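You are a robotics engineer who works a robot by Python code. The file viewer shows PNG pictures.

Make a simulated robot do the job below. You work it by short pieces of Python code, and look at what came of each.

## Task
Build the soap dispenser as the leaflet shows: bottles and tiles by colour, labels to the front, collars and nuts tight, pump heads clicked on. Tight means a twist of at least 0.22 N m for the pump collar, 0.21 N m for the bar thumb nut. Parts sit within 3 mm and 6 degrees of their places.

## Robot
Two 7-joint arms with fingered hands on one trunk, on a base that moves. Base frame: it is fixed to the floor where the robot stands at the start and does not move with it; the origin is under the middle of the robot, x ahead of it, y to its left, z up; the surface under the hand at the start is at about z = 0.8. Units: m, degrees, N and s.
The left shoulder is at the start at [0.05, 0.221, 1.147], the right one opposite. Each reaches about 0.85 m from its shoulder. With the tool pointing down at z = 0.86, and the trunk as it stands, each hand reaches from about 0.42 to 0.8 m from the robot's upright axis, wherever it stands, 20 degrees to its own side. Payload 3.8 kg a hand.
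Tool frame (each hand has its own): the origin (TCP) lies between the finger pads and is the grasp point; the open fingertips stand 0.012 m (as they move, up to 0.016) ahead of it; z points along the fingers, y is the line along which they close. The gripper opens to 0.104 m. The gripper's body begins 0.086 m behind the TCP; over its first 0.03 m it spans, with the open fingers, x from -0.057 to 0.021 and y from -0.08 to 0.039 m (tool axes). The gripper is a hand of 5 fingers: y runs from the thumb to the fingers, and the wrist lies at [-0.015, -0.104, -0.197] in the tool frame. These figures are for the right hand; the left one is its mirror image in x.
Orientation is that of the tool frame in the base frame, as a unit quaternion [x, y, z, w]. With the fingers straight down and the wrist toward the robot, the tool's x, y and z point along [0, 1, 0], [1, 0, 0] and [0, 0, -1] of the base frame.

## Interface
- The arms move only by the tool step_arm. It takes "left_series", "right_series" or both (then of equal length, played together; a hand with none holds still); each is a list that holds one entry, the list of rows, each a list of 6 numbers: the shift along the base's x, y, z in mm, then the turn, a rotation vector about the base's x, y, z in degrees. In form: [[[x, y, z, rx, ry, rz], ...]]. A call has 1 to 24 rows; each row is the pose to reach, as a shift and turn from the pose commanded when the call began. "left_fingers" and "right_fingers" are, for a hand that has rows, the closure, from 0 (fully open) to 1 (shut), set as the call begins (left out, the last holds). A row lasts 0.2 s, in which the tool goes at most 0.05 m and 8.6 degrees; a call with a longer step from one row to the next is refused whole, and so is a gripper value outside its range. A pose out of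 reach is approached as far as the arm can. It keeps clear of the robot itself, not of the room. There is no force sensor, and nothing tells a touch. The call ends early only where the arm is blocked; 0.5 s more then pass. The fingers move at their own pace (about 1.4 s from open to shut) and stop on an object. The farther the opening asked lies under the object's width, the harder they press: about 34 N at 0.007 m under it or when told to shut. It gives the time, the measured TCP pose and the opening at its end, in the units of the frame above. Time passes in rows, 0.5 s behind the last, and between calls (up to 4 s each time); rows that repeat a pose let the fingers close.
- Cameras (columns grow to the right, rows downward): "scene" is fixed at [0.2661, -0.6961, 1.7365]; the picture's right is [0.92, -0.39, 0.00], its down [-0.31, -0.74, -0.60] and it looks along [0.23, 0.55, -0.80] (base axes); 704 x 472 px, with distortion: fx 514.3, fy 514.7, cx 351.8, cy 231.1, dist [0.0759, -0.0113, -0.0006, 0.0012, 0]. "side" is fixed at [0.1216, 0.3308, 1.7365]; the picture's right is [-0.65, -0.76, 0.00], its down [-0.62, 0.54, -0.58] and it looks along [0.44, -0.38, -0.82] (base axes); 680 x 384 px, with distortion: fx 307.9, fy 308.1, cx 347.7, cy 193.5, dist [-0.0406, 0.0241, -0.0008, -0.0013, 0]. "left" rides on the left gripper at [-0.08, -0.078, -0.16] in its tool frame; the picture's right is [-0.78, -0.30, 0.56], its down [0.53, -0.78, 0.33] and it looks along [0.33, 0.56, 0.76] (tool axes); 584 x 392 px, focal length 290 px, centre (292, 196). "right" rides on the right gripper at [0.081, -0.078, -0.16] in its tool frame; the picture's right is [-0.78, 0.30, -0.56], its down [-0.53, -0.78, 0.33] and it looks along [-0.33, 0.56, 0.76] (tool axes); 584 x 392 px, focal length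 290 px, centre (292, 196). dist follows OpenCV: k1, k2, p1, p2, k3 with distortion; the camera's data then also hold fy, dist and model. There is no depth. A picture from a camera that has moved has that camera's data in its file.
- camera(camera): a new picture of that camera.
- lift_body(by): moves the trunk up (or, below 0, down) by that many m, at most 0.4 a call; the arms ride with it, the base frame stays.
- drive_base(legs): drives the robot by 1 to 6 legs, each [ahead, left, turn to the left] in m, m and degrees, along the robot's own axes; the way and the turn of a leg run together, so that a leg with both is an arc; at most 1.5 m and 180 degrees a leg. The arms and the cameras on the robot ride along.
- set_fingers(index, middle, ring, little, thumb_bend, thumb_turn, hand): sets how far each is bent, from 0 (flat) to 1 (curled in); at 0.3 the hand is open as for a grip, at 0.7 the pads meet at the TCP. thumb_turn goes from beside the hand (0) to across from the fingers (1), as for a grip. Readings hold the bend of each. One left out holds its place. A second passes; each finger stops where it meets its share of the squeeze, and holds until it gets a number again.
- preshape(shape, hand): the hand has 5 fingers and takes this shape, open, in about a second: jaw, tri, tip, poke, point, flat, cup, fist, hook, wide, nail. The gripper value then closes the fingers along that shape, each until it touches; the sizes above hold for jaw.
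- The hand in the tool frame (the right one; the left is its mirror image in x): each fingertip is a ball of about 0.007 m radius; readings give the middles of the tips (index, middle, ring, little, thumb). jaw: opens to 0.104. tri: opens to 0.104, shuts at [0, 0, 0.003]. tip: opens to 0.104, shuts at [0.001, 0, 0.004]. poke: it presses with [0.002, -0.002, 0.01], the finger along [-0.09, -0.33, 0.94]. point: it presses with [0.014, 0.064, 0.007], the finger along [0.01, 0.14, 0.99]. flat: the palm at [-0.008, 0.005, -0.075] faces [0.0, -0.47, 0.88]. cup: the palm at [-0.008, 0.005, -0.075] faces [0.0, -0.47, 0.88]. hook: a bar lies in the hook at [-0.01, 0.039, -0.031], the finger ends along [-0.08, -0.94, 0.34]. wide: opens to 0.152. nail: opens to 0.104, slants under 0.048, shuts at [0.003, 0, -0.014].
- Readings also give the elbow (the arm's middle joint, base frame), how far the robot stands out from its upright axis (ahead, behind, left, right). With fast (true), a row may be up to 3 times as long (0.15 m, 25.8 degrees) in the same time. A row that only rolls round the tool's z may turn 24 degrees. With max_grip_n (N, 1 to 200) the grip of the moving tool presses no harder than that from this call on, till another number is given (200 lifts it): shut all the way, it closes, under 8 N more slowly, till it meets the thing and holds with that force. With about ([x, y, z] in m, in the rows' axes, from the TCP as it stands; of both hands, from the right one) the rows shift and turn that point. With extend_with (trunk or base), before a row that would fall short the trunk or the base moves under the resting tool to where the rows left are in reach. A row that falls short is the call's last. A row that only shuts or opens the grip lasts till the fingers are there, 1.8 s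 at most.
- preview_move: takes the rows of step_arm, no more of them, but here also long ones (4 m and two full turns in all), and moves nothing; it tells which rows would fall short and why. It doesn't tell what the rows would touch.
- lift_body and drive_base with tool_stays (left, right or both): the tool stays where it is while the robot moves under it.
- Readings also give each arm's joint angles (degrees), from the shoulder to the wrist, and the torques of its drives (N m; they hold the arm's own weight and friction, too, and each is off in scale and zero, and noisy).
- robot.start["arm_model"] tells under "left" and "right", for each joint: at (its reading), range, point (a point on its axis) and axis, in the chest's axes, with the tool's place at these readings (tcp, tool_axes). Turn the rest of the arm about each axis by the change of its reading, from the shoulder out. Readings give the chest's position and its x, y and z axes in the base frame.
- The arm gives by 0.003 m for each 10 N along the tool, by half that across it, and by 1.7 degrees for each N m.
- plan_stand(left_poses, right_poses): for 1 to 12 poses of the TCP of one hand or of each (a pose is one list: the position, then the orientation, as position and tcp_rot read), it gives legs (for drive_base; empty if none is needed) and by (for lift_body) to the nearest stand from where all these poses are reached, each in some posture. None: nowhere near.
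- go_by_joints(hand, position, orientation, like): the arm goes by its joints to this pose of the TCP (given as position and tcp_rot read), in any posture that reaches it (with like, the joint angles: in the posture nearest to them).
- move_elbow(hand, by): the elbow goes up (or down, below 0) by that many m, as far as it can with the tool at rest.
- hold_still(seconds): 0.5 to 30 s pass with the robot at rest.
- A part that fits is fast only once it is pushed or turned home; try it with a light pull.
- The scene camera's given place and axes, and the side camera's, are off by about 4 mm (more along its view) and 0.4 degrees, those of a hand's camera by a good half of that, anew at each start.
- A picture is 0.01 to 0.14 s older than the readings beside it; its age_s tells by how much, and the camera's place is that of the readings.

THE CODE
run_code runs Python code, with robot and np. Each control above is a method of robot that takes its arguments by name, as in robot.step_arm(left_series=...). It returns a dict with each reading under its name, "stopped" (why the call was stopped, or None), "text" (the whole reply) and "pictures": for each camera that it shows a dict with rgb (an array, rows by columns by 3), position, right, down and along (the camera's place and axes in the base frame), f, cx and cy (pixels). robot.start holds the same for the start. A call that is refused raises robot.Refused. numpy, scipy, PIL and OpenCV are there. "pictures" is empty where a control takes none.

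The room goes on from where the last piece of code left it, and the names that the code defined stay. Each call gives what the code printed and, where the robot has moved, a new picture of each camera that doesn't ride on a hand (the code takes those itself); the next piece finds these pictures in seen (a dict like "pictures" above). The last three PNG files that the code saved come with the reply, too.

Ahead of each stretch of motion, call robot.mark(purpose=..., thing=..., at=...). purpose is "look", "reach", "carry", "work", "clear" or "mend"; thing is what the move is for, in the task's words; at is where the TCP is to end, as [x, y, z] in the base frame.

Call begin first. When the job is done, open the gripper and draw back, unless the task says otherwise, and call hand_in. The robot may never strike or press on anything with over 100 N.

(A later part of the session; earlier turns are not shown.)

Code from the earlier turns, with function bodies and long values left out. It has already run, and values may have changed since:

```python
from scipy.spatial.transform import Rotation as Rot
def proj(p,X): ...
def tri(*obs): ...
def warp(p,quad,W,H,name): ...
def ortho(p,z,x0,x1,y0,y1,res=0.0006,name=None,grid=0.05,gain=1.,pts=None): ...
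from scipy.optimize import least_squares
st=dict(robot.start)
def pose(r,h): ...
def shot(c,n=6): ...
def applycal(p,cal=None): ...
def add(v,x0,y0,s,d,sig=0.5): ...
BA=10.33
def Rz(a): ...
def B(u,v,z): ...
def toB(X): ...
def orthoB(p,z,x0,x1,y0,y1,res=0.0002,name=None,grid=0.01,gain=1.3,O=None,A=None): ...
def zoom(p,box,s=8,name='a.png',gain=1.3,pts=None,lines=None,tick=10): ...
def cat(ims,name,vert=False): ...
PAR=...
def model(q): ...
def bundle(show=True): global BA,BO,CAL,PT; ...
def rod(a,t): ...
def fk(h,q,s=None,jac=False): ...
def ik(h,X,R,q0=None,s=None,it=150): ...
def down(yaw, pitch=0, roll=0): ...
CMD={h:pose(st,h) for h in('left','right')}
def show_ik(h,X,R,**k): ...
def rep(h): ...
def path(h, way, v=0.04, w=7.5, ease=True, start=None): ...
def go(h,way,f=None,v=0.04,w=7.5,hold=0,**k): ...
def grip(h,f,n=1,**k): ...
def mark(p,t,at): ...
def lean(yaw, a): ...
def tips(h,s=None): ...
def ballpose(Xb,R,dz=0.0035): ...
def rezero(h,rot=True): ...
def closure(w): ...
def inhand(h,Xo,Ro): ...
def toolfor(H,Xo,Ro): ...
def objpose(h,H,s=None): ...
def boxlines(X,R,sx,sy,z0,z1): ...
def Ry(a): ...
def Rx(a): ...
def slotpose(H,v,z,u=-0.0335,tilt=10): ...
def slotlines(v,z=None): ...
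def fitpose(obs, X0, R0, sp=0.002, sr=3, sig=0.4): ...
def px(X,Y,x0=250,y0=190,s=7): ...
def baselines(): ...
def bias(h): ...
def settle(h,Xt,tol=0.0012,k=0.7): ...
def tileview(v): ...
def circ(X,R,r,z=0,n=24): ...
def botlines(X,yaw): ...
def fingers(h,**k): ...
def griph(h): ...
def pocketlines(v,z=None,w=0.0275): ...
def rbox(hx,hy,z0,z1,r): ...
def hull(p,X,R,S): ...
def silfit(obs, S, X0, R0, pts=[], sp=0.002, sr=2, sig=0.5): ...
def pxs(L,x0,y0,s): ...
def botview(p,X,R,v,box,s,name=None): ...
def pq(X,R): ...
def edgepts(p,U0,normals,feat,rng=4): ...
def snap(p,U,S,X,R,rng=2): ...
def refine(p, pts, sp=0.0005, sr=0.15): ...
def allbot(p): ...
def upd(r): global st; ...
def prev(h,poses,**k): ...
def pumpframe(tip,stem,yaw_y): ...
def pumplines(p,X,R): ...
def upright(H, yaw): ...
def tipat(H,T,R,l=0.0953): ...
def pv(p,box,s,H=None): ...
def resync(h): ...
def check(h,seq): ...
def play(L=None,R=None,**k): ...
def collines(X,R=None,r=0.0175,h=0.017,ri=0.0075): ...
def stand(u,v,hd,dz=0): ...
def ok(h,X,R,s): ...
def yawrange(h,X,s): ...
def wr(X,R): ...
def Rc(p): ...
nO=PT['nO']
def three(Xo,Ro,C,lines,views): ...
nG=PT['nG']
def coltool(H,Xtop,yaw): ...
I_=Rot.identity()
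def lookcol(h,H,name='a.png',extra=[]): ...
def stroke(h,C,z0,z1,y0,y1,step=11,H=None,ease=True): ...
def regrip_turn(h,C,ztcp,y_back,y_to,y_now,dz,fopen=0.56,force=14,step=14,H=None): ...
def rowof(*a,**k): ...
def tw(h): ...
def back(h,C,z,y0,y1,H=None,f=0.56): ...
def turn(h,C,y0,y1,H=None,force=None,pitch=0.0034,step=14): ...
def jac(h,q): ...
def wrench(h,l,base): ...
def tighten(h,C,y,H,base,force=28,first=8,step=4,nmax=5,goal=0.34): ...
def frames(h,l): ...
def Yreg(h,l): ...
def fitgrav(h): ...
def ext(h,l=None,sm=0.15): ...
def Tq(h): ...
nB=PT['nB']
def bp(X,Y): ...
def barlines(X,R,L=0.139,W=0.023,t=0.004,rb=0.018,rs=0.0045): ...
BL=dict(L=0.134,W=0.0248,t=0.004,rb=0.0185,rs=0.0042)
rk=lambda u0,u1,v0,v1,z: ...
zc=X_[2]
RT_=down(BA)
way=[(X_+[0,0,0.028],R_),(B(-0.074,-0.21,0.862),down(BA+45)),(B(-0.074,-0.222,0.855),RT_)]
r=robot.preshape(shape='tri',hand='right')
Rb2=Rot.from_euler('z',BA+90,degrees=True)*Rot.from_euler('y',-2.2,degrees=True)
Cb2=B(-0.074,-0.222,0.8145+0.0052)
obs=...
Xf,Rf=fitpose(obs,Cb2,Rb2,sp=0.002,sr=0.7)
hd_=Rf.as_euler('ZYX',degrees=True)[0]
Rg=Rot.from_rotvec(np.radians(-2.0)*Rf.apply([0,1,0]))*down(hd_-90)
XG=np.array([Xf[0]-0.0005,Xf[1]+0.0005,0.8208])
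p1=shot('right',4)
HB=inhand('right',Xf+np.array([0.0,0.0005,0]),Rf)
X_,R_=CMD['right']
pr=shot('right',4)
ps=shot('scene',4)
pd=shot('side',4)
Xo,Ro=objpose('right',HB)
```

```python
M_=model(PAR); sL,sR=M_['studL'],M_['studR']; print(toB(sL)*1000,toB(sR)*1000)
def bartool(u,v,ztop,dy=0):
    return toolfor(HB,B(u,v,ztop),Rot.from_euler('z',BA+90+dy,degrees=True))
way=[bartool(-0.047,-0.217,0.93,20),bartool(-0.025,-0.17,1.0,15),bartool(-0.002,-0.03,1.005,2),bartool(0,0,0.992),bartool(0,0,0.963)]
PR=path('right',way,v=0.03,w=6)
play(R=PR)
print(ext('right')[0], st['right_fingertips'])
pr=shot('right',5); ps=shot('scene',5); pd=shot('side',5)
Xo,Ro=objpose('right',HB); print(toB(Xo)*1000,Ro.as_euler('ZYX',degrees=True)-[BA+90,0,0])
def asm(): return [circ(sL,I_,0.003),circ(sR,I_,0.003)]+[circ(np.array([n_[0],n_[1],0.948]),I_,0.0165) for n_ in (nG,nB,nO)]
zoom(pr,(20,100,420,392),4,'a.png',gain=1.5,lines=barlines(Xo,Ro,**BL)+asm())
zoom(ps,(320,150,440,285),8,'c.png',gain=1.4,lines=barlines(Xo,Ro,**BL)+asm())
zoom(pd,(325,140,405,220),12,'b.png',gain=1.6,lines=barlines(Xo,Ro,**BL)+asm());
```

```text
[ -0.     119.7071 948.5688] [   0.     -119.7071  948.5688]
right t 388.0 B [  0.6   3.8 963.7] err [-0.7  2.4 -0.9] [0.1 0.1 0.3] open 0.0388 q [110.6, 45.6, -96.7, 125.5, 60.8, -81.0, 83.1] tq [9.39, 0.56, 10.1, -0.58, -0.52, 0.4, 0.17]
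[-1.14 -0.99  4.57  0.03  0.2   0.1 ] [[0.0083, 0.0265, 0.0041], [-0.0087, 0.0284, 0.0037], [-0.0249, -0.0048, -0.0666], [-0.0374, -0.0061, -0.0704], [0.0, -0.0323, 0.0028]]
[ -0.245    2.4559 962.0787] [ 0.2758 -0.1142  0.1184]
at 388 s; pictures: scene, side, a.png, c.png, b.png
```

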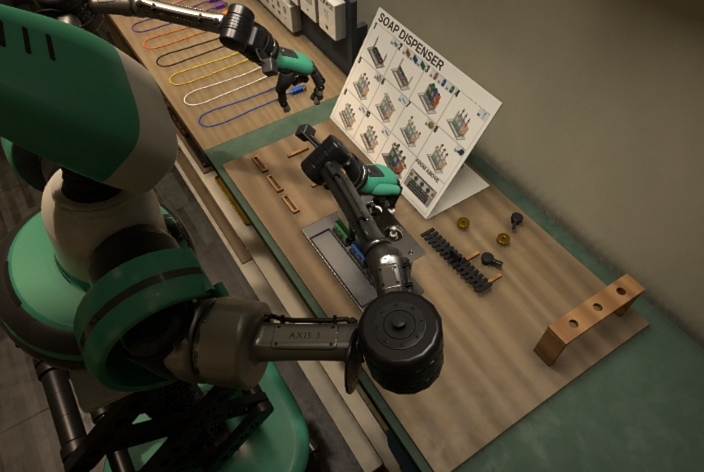

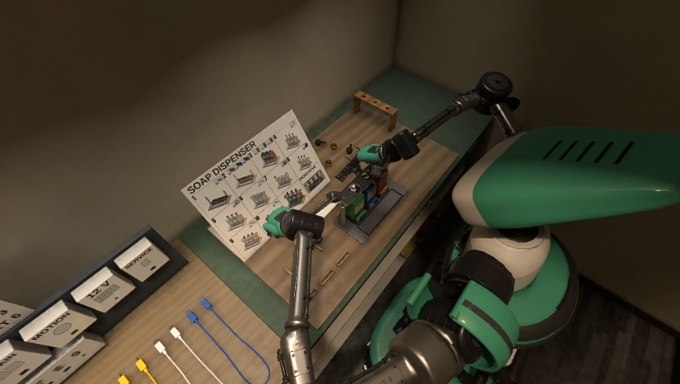

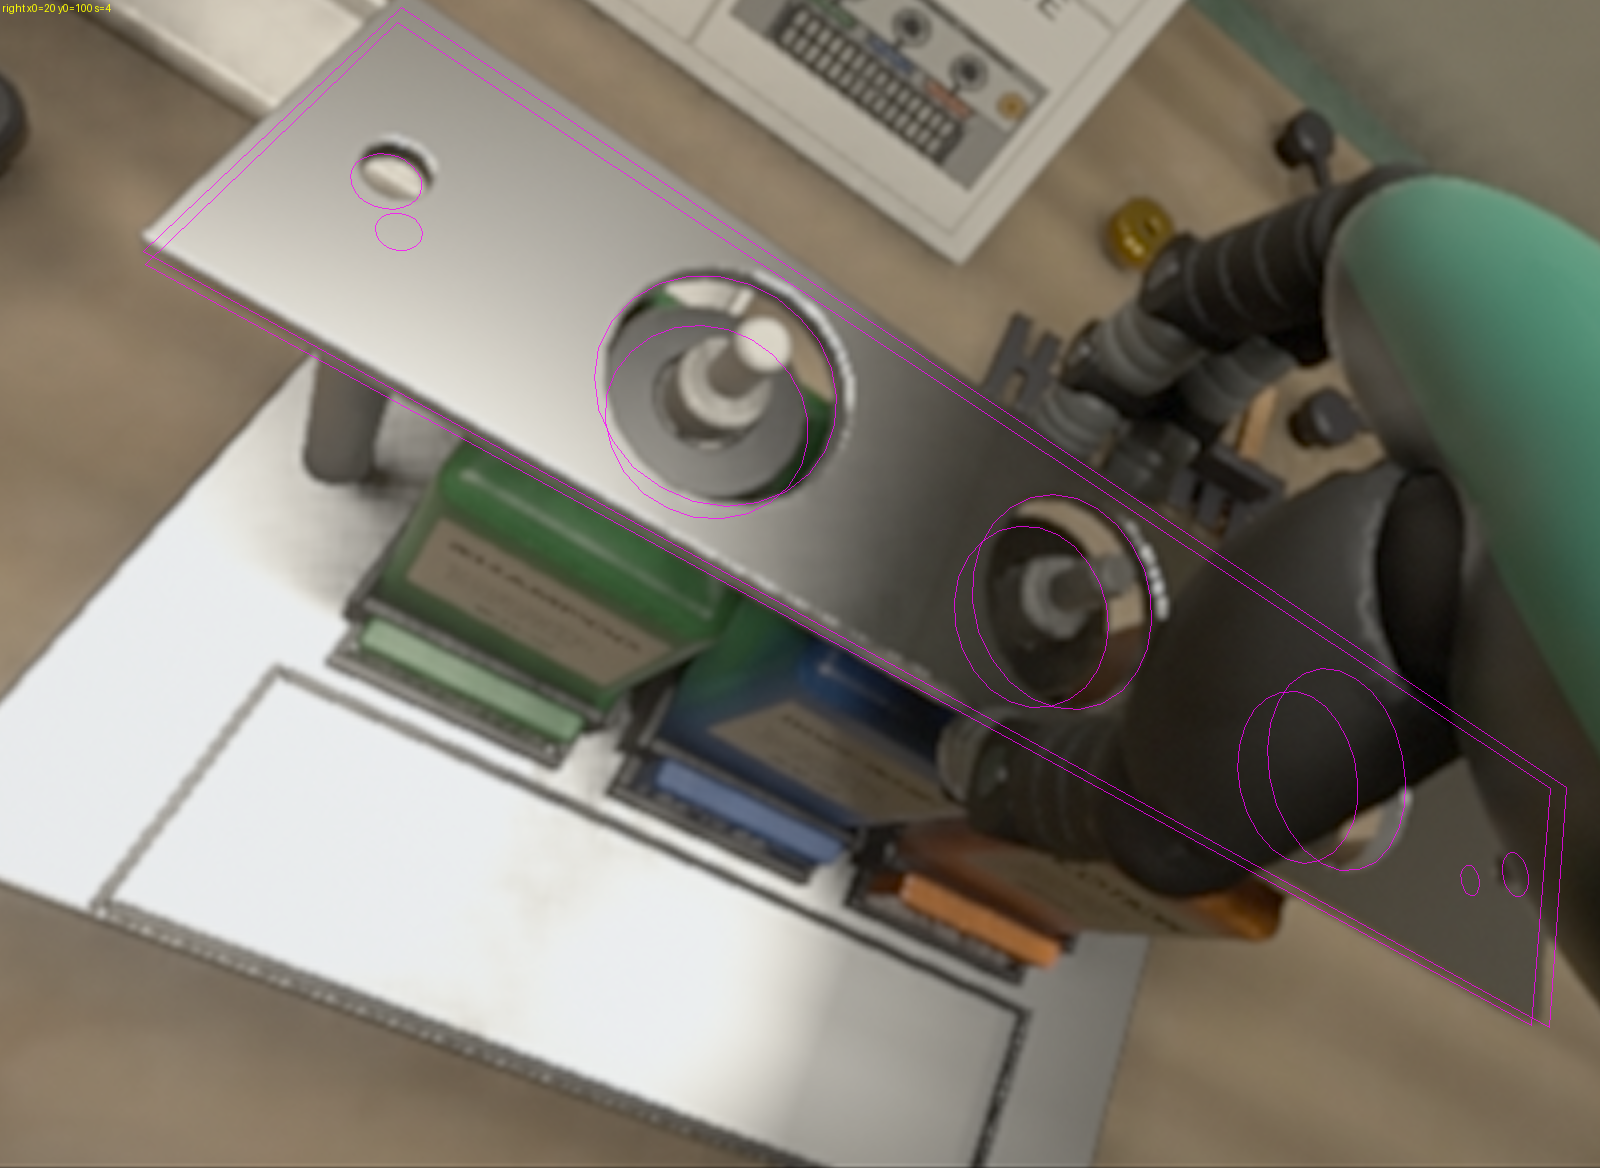

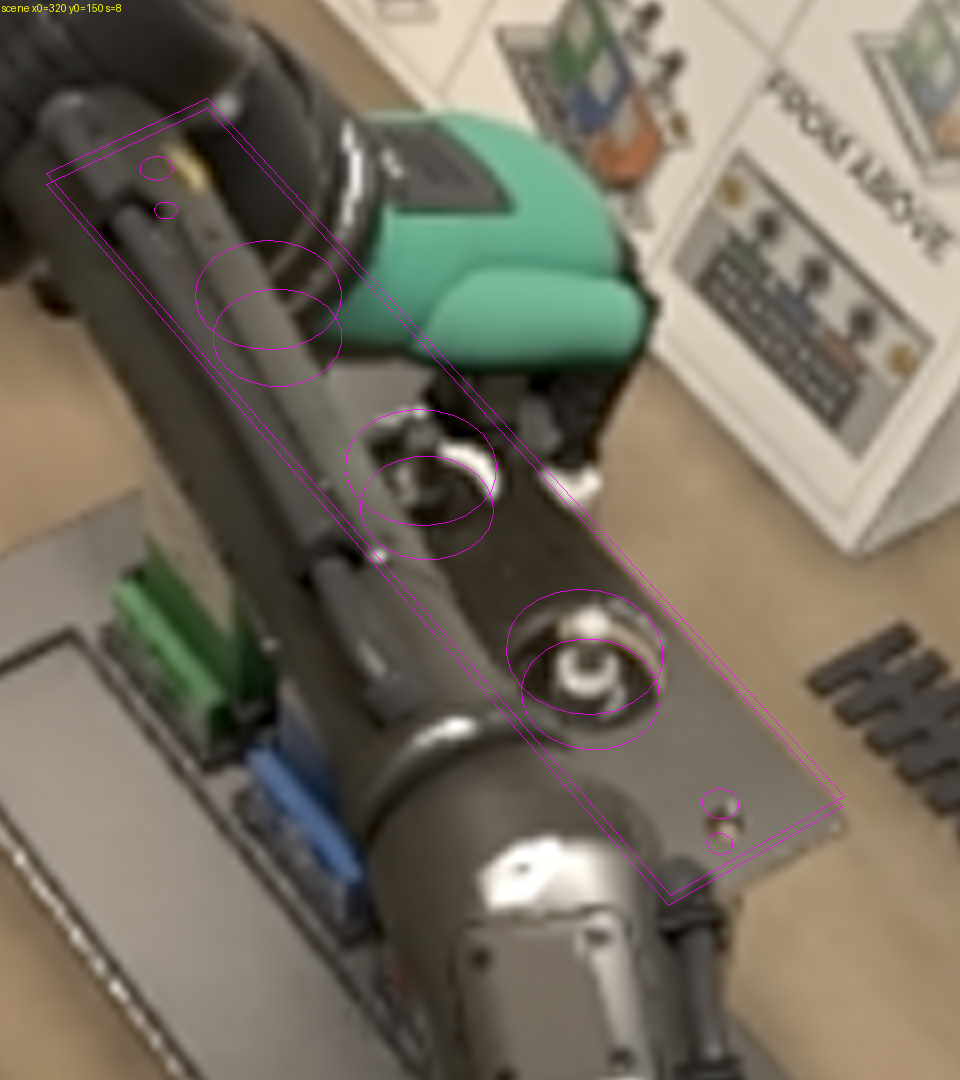

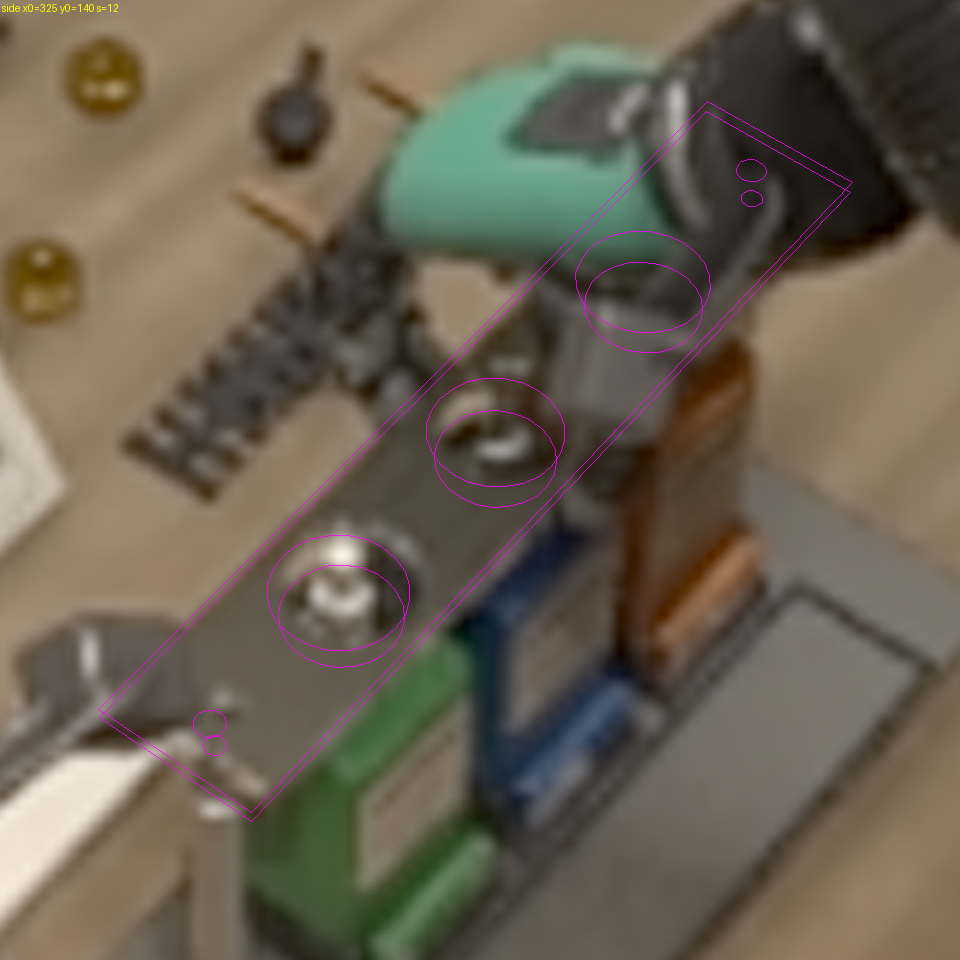

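```python
a_=zoom(pr,(45,90,145,175),8,'a.png',gain=1.3)
b_=zoom(pr,(160,155,245,240),8,'a.png',gain=1.3)
cat([a_,b_],'a.png')
a_=zoom(pr,(250,210,325,290),9,'b.png',gain=2.2)
b_=zoom(pr,(350,285,425,365),9,'b.png',gain=2.5)
cat([a_,b_],'b.png')
a_=zoom(ps,(380,218,432,270),14,'c.png',gain=1.5)
b_=zoom(pd,(328,178,368,214),20,'c.png',gain=1.8)
cat([a_,b_],'c.png')
```

```text
at 388 s; pictures: a.png, b.png, c.png
```

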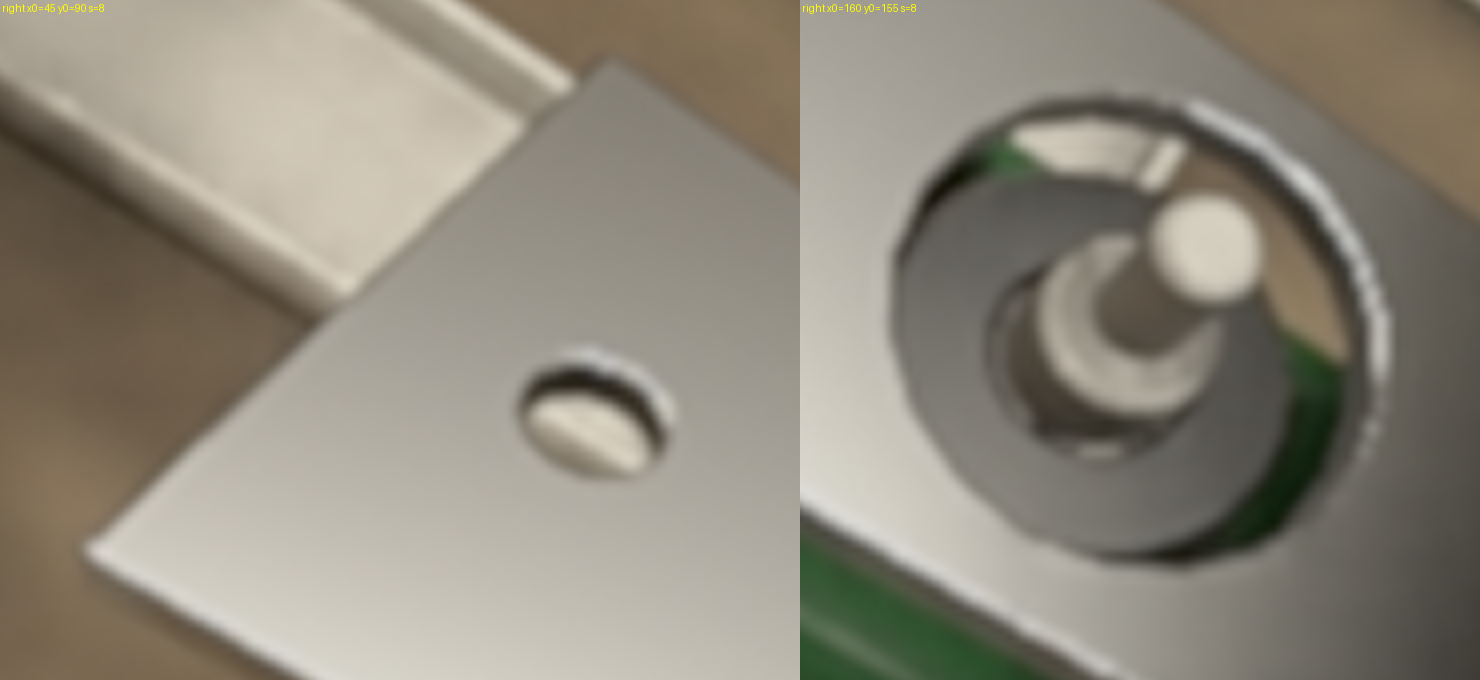

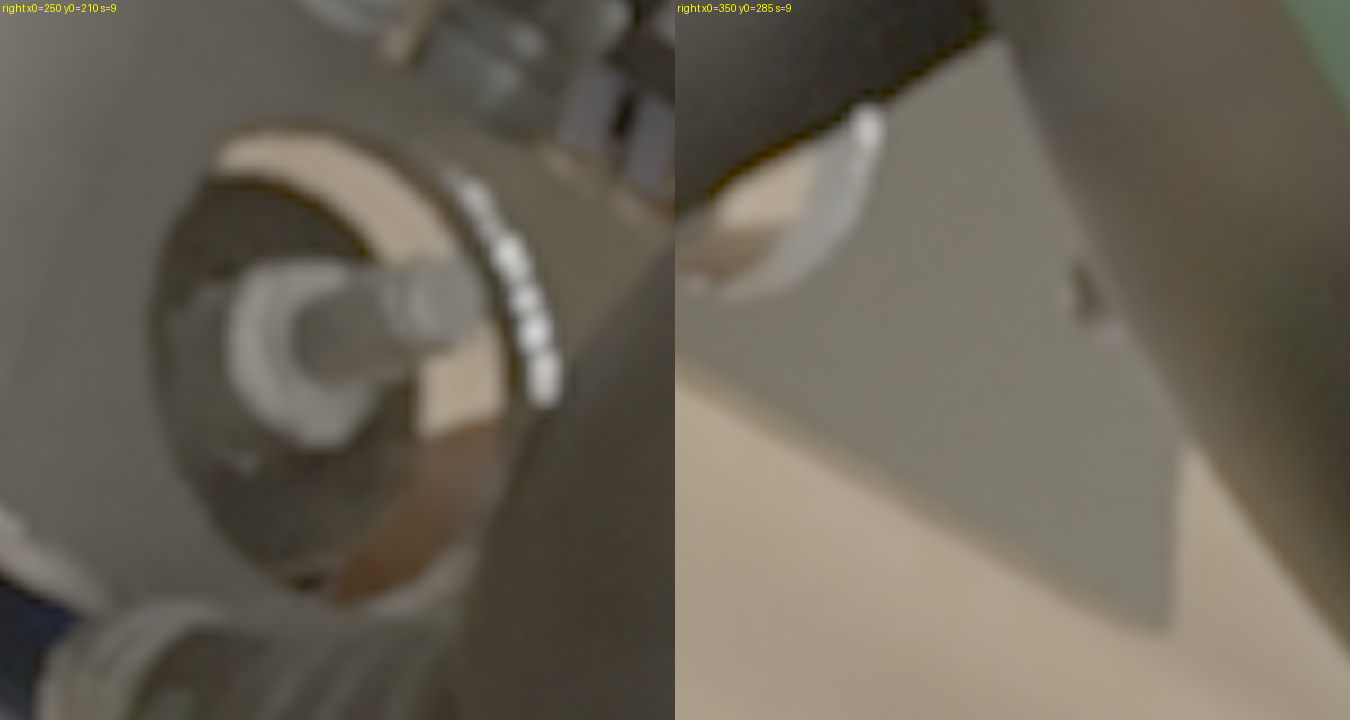

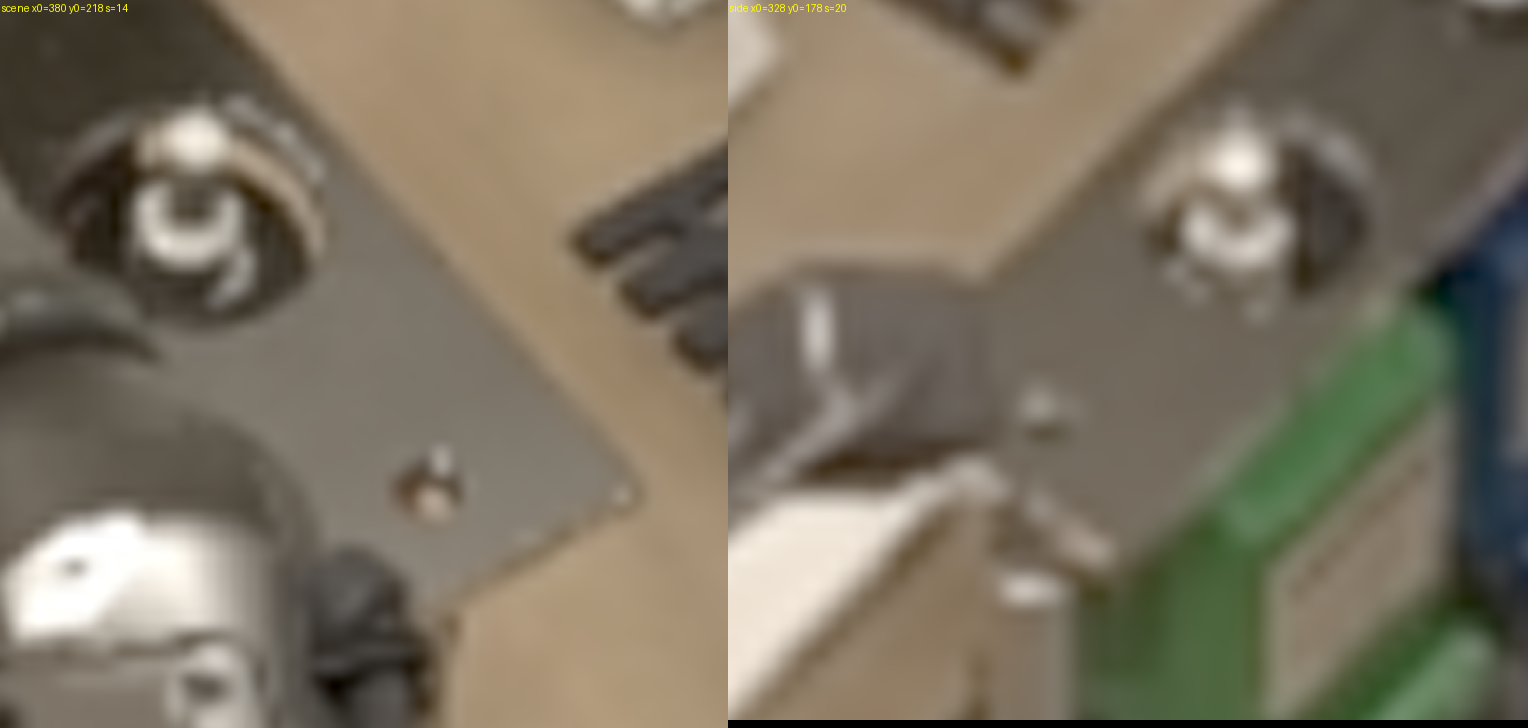

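```python
def campert(p,x):
    q=dict(p); q['position']=np.array(p['position'])+x[:3]; Rr=Rot.from_rotvec(x[3:6])
    for k in ('right','down','along'): q[k]=Rr.apply(p[k])
    return q
def jointfit(pc,world,obs,X0,R0,sp=0.003,sr=3,cp=0.001,cr=0.2):
    def res(x):
        q=campert(pc,x[:6]); X=X0+x[6:9]; R=Rot.from_rotvec(x[9:12])*R0
        r=[(np.ravel(proj(q,W))-np.array(u))/s for W,u,s in world]
        r+=[(np.ravel(proj(q if p is pc else p,X+R.apply(l)))-np.array(u))/s for p,l,u,s in obs]
        return np.r_[np.concatenate(r),x[:3]/cp,x[3:6]/np.radians(cr),x[6:9]/sp,x[9:12]/np.radians(sr)]
    s=least_squares(res,np.zeros(12),x_scale=1e-3); x=s.x
    C=np.linalg.inv(s.jac.T@s.jac)
    print('cam',np.round(x[:3]*1000,1),np.round(np.degrees(x[3:6]),2),'sd obj',np.round(np.sqrt(np.diag(C))[6:9]*1000,2),np.round(np.degrees(np.sqrt(np.diag(C))[9:]),2)); print('res',np.round(s.fun[:-12],1))
    return X0+x[6:9],Rot.from_rotvec(x[9:12])*R0,campert(pc,x[:6])
world=[(nG+[0,0,0.0309],px(407,248,160,155,8),1.0),(nB+[0.0008,-0.0005,0.0309],px(440,300,250,210,9),1.0),
       (B(-0.045,0.1024,0.82),px(277,666,20,100,4),0.8),(B(-0.0945,0.1024,0.82),px(92,905,20,100,4),0.8),(B(-0.045,-0.1024,0.82),px(1030,1012,20,100,4),0.8)]
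obs=[(pr,[0.12,0,0],px(597,413,45,90,8),0.5),(pr,[0.134,-0.0248,0],px(614,54,45,90,8),0.8),(pr,[0.134,0.0248,0],px(80,548,45,90,8),0.8),
     (pr,[0.0675,0,0],px(341,332,160,155,8),0.7),(pr,[0,0,0],px(354,358,250,210,9),0.8),(pr,[-0.134,0.0248,0],px(493,618,350,285,9),0.8),
     (ps,[-0.12,0,0],px(428,485,380,218,14),0.4),(ps,[-0.134,-0.0248,0],px(642,492,380,218,14),0.5),(ps,[-0.0675,0,0],px(192,213,380,218,14),0.5),
     (pd,[0.12,0,0],px(317,412,328,178,20),0.5),(pd,[0.0675,0,0],px(530,205,328,178,20),0.5)]
Xf,Rf,pr2=jointfit(pr,world,obs,Xo,Ro)
print(toB(Xf)*1000,Rf.as_euler('ZYX',degrees=True)-[BA+90,0,0])
for s_ in (0.12,-0.12): print(toB(Xf+Rf.apply([s_,0,0]))*1000)
zoom(pr2,(20,90,420,392),4,'a.png',gain=1.5,lines=barlines(Xf,Rf,**BL)+asm()+baselines());
```

```text
cam [-0.5 -1.8 -0.5] [-0.09  0.13 -0.1 ] sd obj [0.36 0.3  0.64] [0.27 1.14 0.2 ]
res [ 0.3  0.9  1.1 -0.7 -0.8  0.8  1.  -0.1 -1.4 -0.3 -1.9  0.1 -0.4  0.4
  1.2 -0.1  2.4 -0.8 -0.4 -0.2 -0.6  1.1  0.4  0.8  0.3 -1.2 -0.1  0.
 -0.4  0.5 -0.4  0. ]
[ -1.3832  -0.4567 962.9924] [ 0.821  -2.7923  2.7785]
[ -3.1006 119.3885 968.8383]
[   0.3343 -120.3019  957.1464]
at 388 s; pictures: a.png
```

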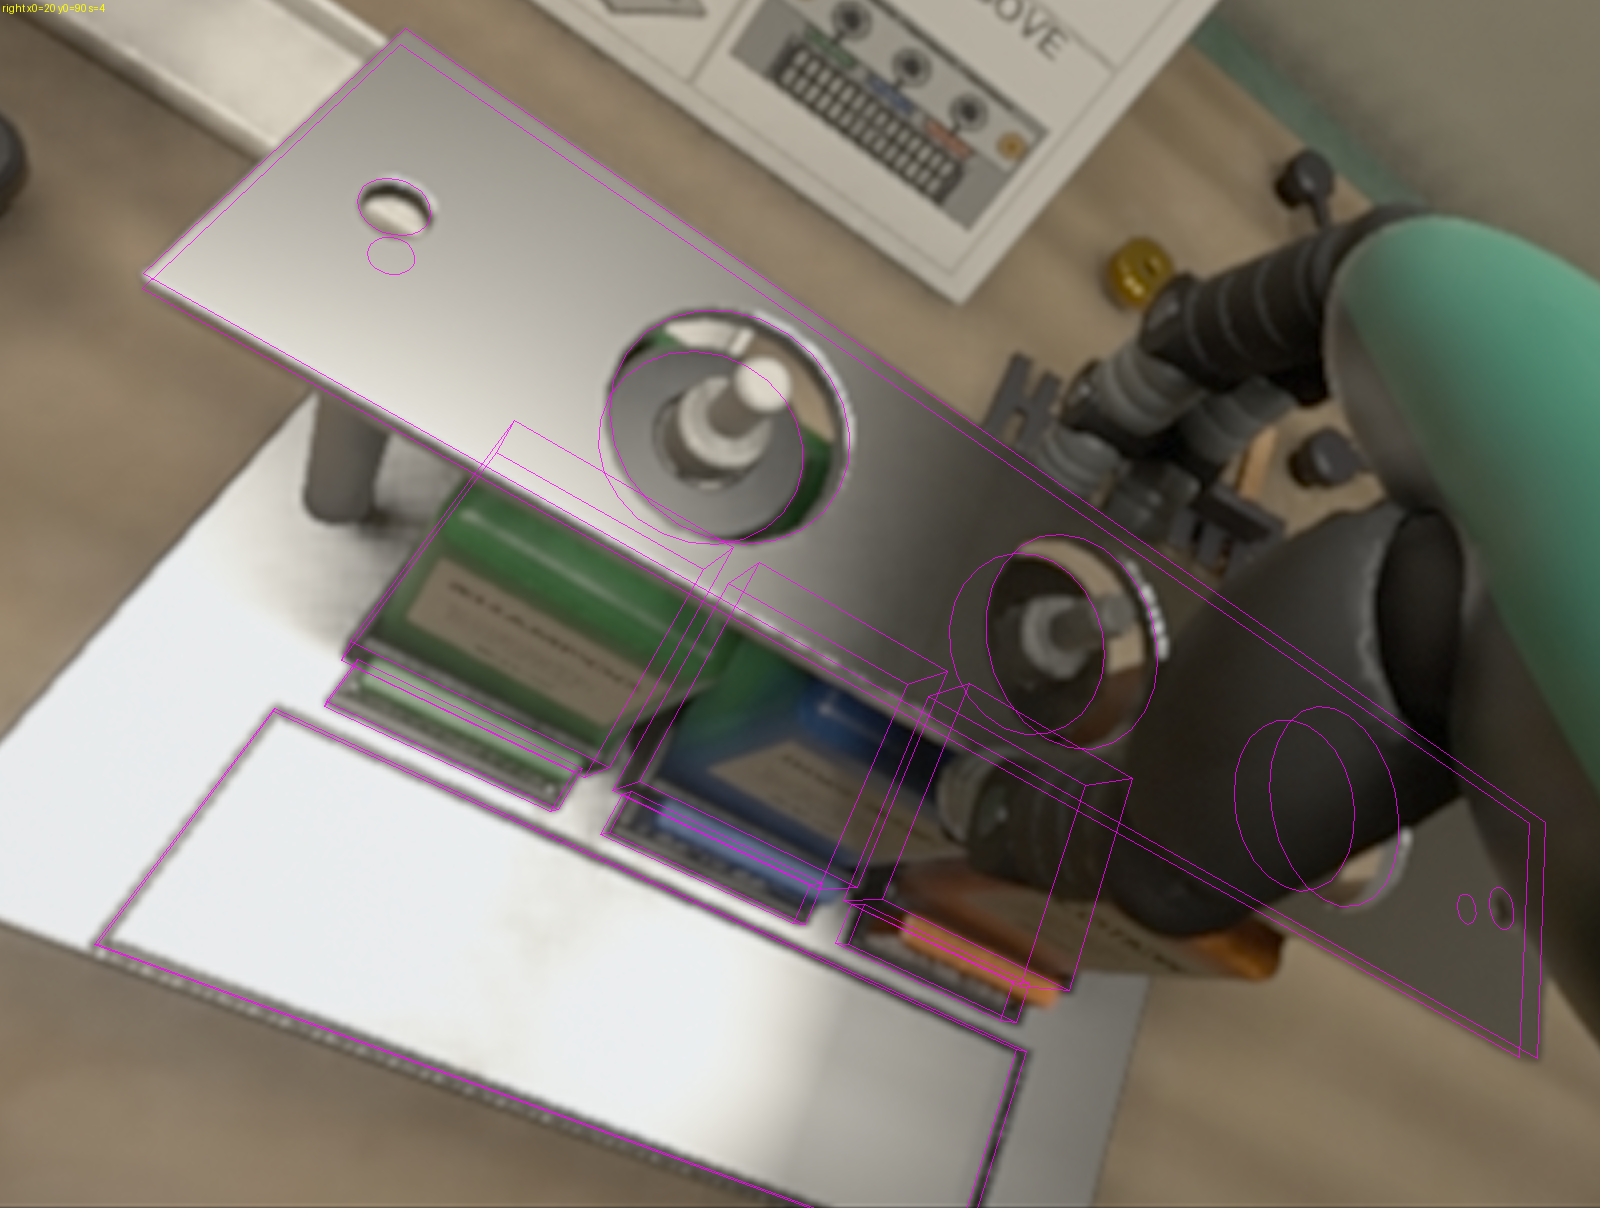

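```python
def correct(h,Xm,Rm,Xd,Rd):
    D=Rd*Rm.inv(); Xc_,Rc_=CMD[h]
    return (Xd+D.apply(Xc_-Xm),D*Rc_)
Rd=Rot.from_euler('ZYX',[BA+90,0,1.2],degrees=True); Xd=B(0.0002,-0.0001,0.9552)
T1=correct('right',Xf,Rf,Xd,Rd)
go('right',[T1],v=0.004,w=1.5)
print(ext('right')[0])
pr=shot('right',5); ps=shot('scene',5); pd=shot('side',5)
a_=zoom(pr,(45,90,145,175),8,'a.png',gain=1.3,lines=barlines(Xd,Rd,**BL)+asm())
b_=zoom(pr,(160,155,245,240),8,'a.png',gain=1.3,lines=barlines(Xd,Rd,**BL)+asm())
cat([a_,b_],'a.png')
a_=zoom(pr,(250,210,325,290),9,'b.png',gain=2.2)
b_=zoom(pr,(350,285,425,365),9,'b.png',gain=2.5)
cat([a_,b_],'b.png')
a_=zoom(ps,(380,218,432,270),14,'c.png',gain=1.5,lines=barlines(Xd,Rd,**BL)+asm())
b_=zoom(pd,(328,178,368,214),20,'c.png',gain=1.8,lines=barlines(Xd,Rd,**BL)+asm())
cat([a_,b_],'c.png')
```

```text
right t 388.9 B [  3.4   2.  956.3] err [ 0.9  0.4 -0.5] [0.3 0.2 0.2] open 0.0388 q [110.5, 43.3, -98.1, 125.3, 57.8, -83.4, 84.9] tq [9.41, 0.32, 9.94, -0.69, -0.6, 0.1, 0.29]
[-1.06 -0.83  4.32 -0.04  0.16 -0.11]
at 389 s; pictures: scene, side, a.png, b.png, c.png
```

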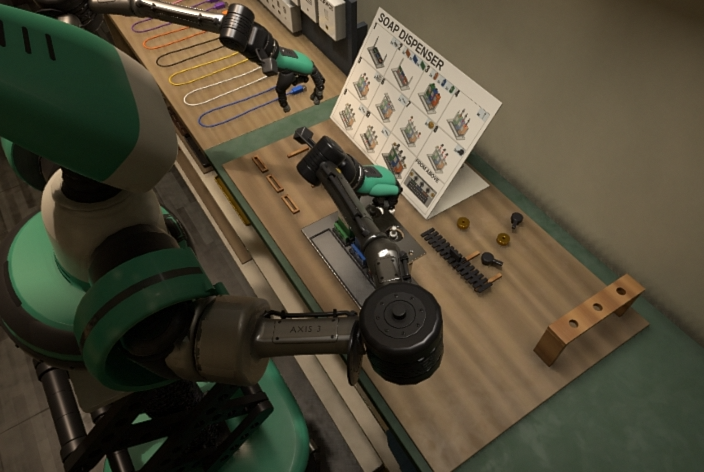

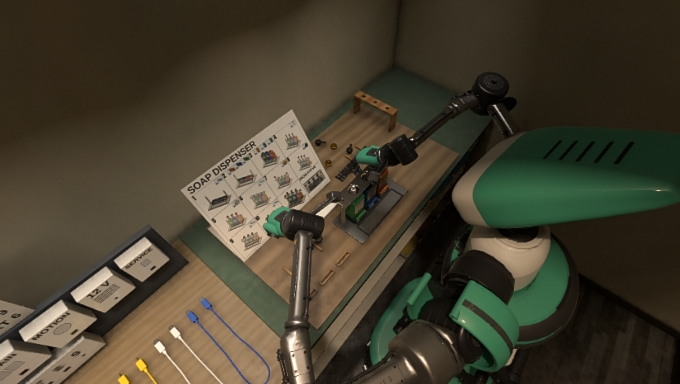

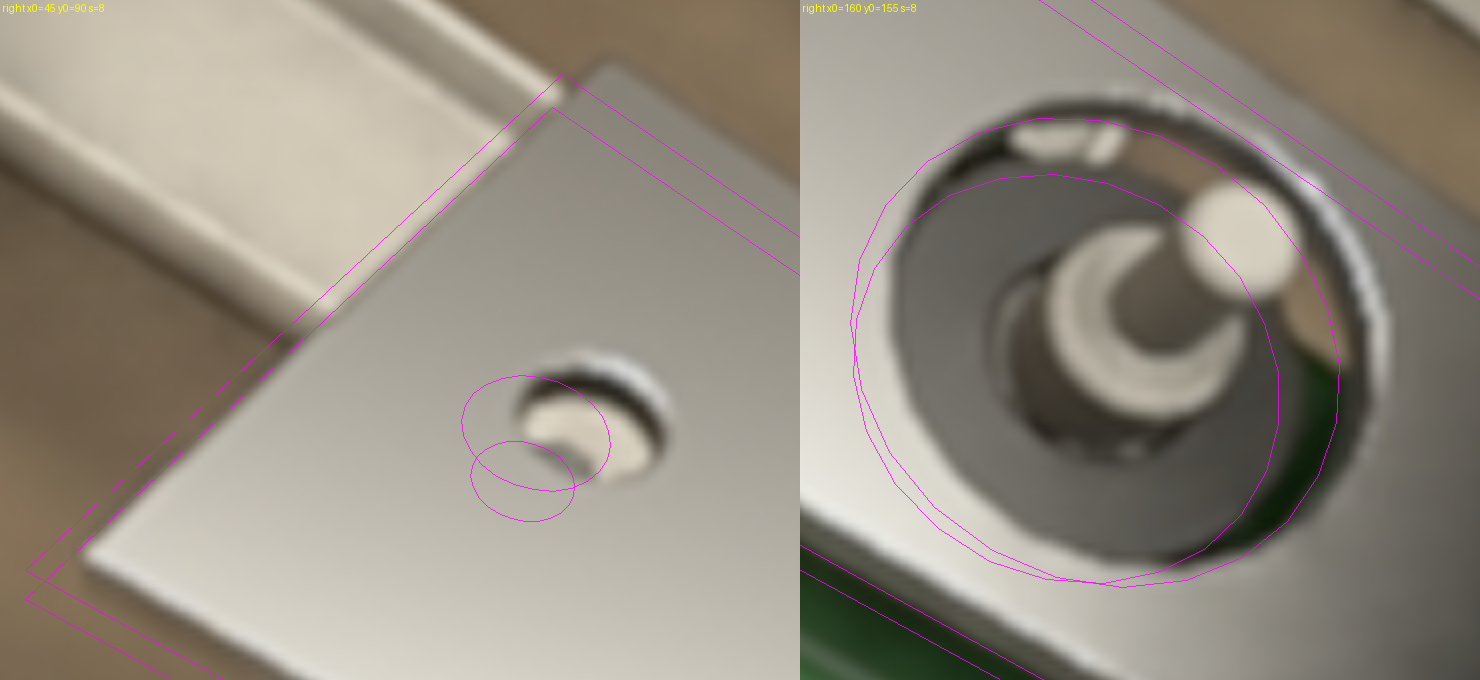

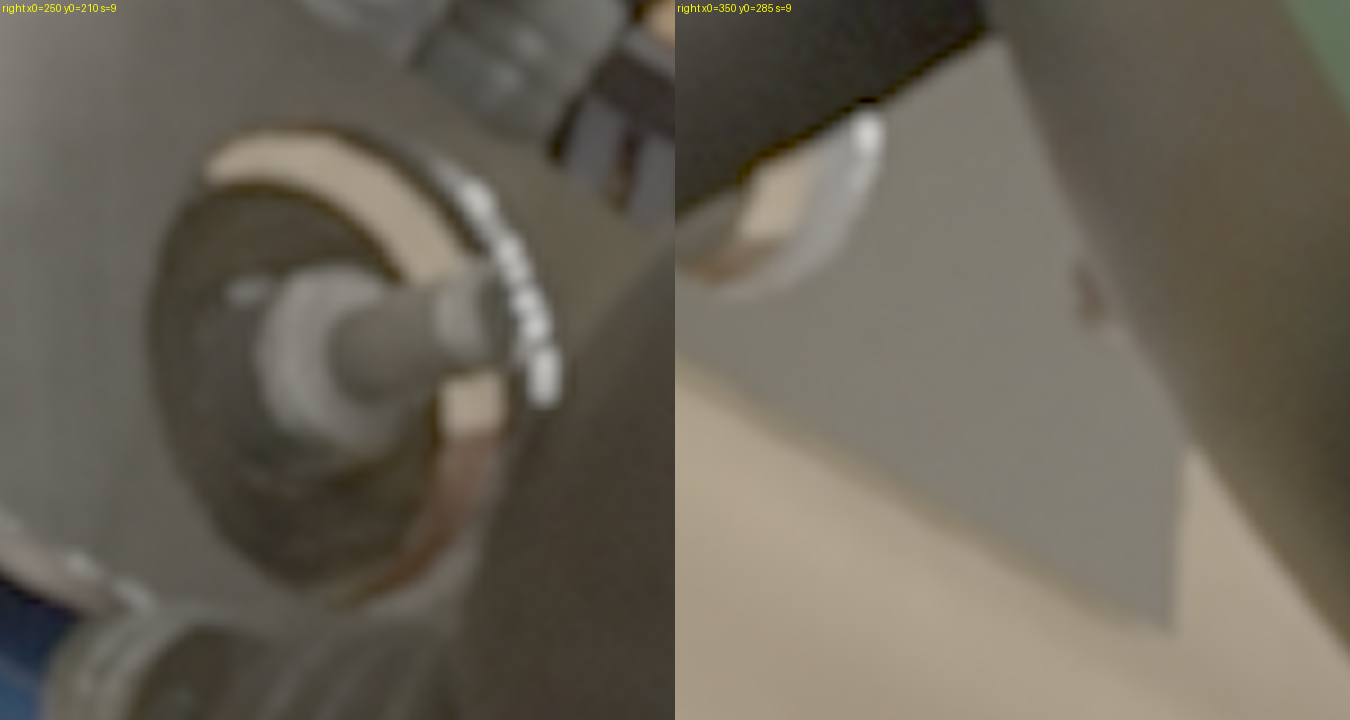

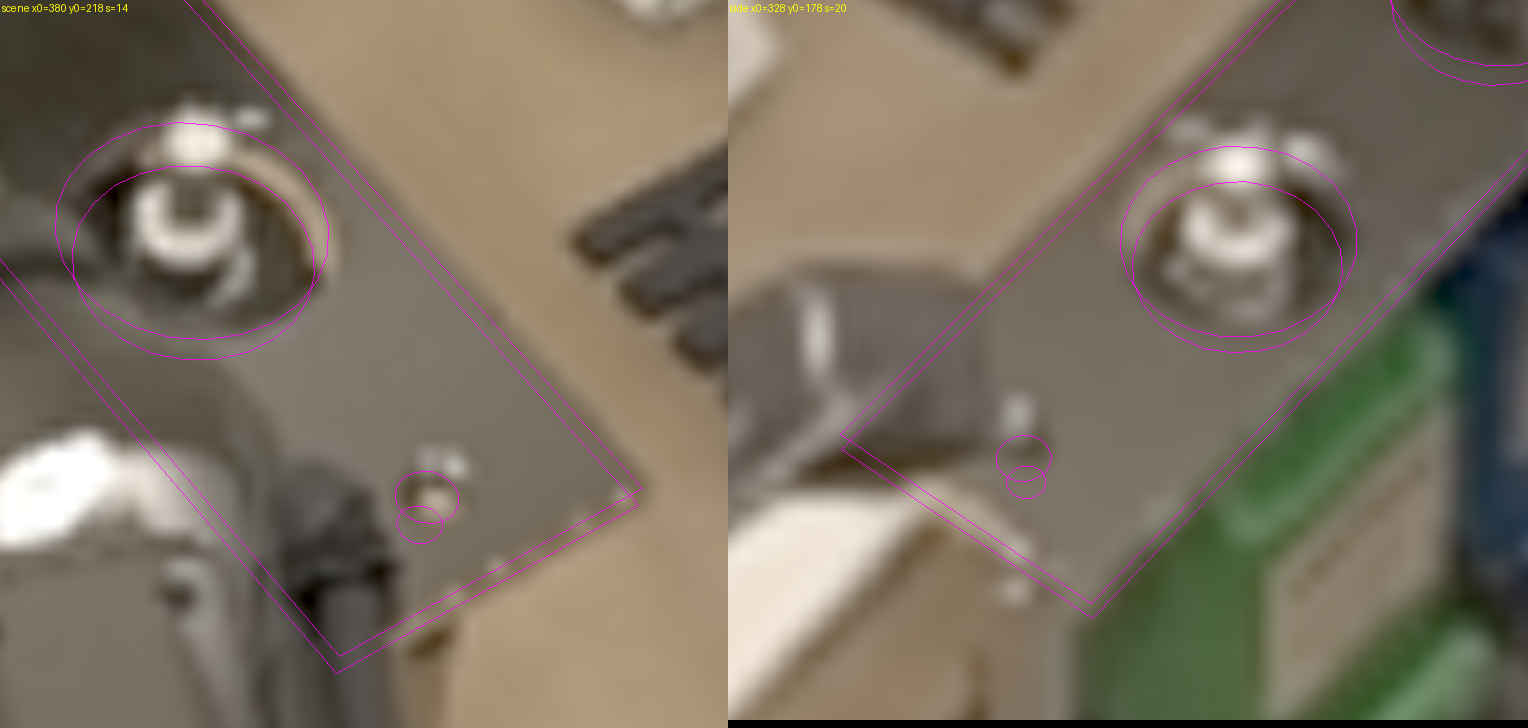

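```python
zoom(pr,(20,230,300,370),5,'a.png',gain=1.0,lines=baselines()[:2])
world=[(nG+[0,0,0.0309],px(443,238,160,155,8),1.0),(nB+[0.0008,-0.0005,0.0309],px(484,313,250,210,9),1.0),(sL,px(548,482,45,90,8),0.8)]
obs=[(pr,[0.12,0,0],px(595,415,45,90,8),0.5),(pr,[0.134,-0.0248,0],px(610,54,45,90,8),0.8),(pr,[0.134,0.0248,0],px(77,552,45,90,8),0.8),
     (pr,[0.0675,0,0],px(339,332,160,155,8),0.7),(pr,[0,0,0],px(353,357,250,210,9),0.8),(pr,[-0.134,0.0248,0],px(497,618,350,285,9),0.8),
     (ps,[-0.12,0,0],px(435,489,380,218,14),0.4),(ps,[-0.134,-0.0248,0],px(648,492,380,218,14),0.5),(ps,[-0.0675,0,0],px(203,228,380,218,14),0.5),
     (pd,[0.12,0,0],px(291,434,328,178,20),0.5),(pd,[0.0675,0,0],px(512,228,328,178,20),0.5)]
Xf,Rf,pr2=jointfit(pr,world,obs,Xd,Rd,sr=1.0)
print(toB(Xf)*1000,Rf.as_euler('ZYX',degrees=True)-[BA+90,0,0])
for s_ in (0.12,-0.12): print(toB(Xf+Rf.apply([s_,0,0]))*1000)
print([np.round(toB(n_)*1000,1) for n_ in (nG,nB,nO)])
zoom(pr2,(20,90,420,392),4,'a.png',gain=1.5,lines=barlines(Xf,Rf,**BL)+asm()+baselines());
```

```text
cam [-1.   0.5  0.3] [ 0.09  0.11 -0.08] sd obj [0.39 0.3  0.65] [0.27 0.77 0.18]
res [-0.5  1.   1.1 -1.1 -0.4 -0.4 -2.   0.1 -0.2  0.7  1.3 -0.5  2.5 -0.6
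 -0.4  0.  -0.8  1.2  0.4  0.7  0.7 -1.1 -0.2 -0.5  0.3  1.  -0.3 -0.1]
[  1.1532  -0.9536 956.875 ] [-0.0501 -0.1618  1.2658]
[  1.2581 119.0458 957.2139]
[   1.0482 -120.9531  956.5362]
[array([  0.4,  67.3, 944.4]), array([  0.6,   0.4, 944. ]), array([  0.7, -68. , 944.7])]
at 389 s; pictures: a.png
```

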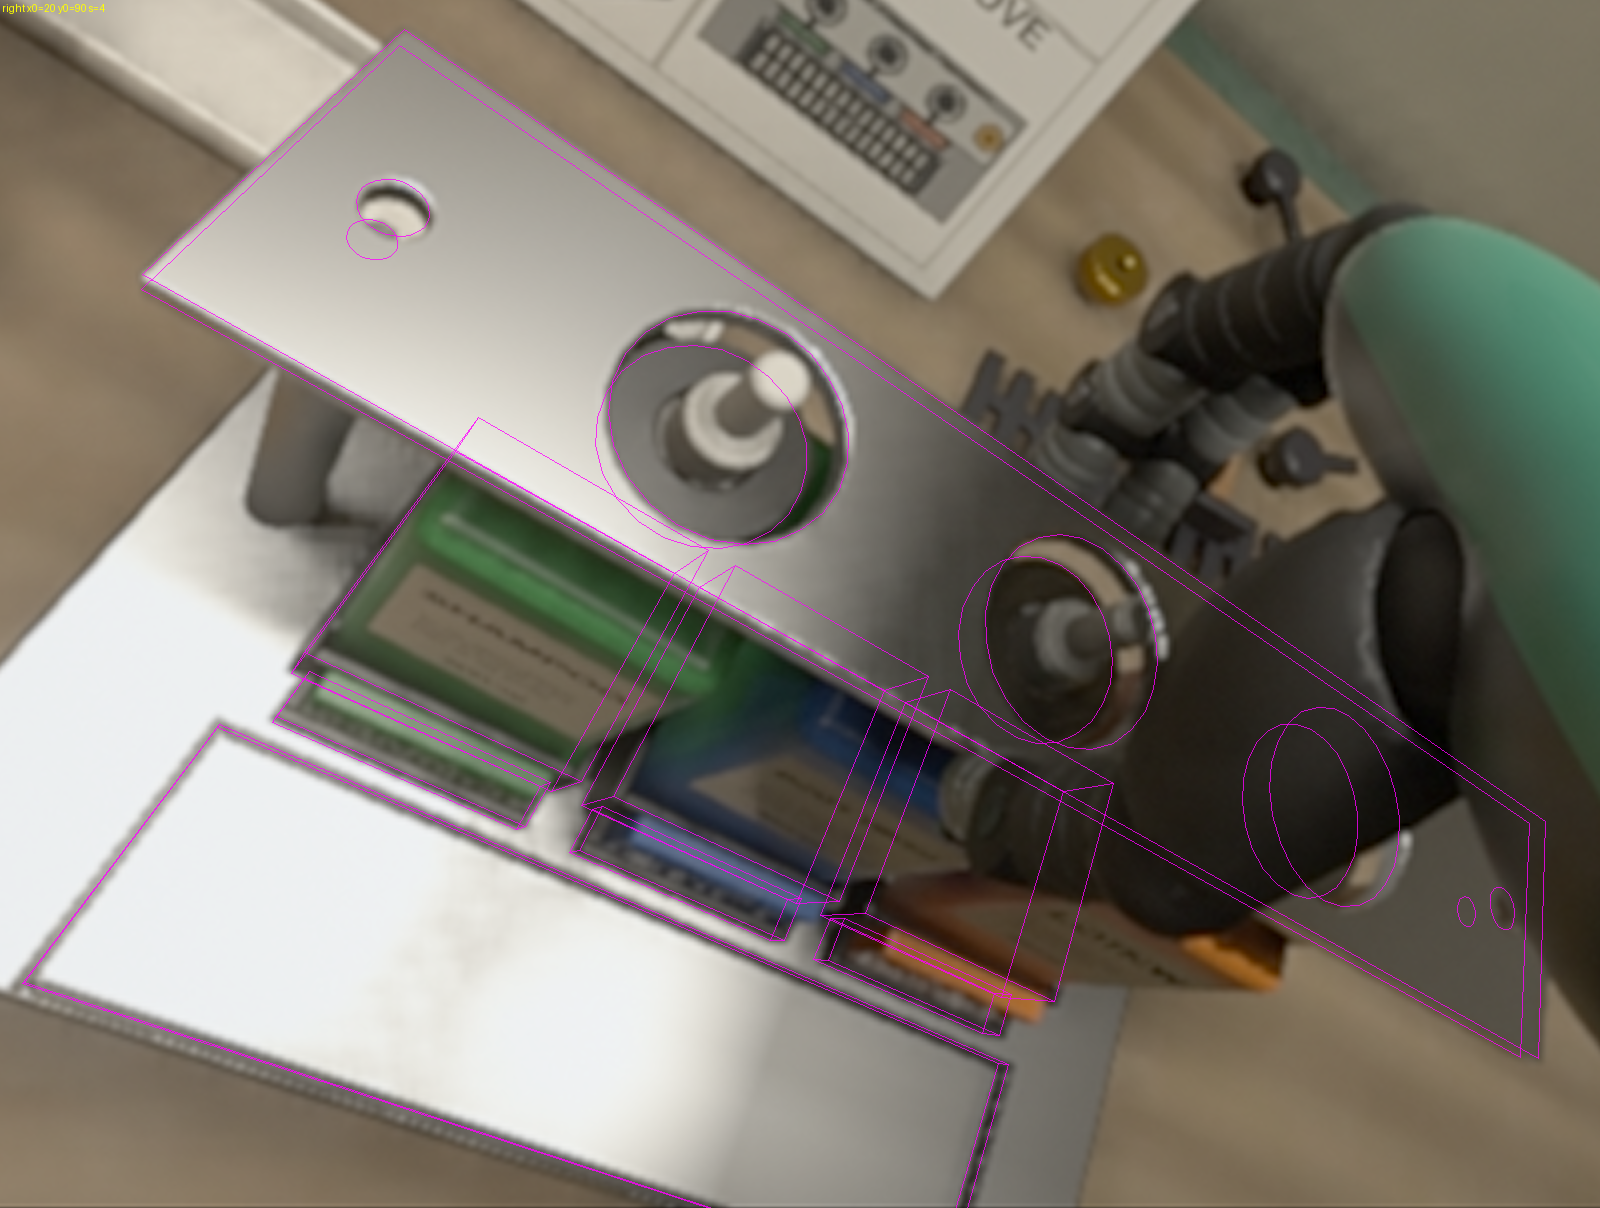

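```python
X_,R_=CMD['right']
d_=B(-0.0009,0.0008,0)-B(0,0,0)
go('right',[(X_+d_+[0,0,-0.002],R_),(X_+d_+[0,0,-0.012],R_)],v=0.003)
print(ext('right')[0])
pr=shot('right',4); ps=shot('scene',4); pd=shot('side',4)
zoom(pr,(20,90,420,392),3,'a.png',gain=1.5)
Xd=B(0,0,0.9448); Rd=Rot.from_euler('ZYX',[BA+90,0,0],degrees=True)
a_=zoom(ps,(380,218,432,270),14,'c.png',gain=1.5,lines=barlines(Xd,Rd,**BL)+asm())
b_=zoom(pd,(328,178,368,214),20,'c.png',gain=1.8,lines=barlines(Xd,Rd,**BL)+asm())
cat([a_,b_],'c.png')
```

```text
right t 390.3 B [  2.9   3.7 945.1] err [1.2 1.4 0.3] [0.3 0.2 0.2] open 0.0388 q [109.2, 43.2, -99.0, 125.6, 56.0, -83.0, 85.9] tq [9.36, 0.26, 9.74, -0.48, -0.62, 0.23, 0.28]
[-0.52 -0.33  3.74 -0.02  0.18 -0.06]
at 390 s; pictures: scene, side, a.png, c.png
```

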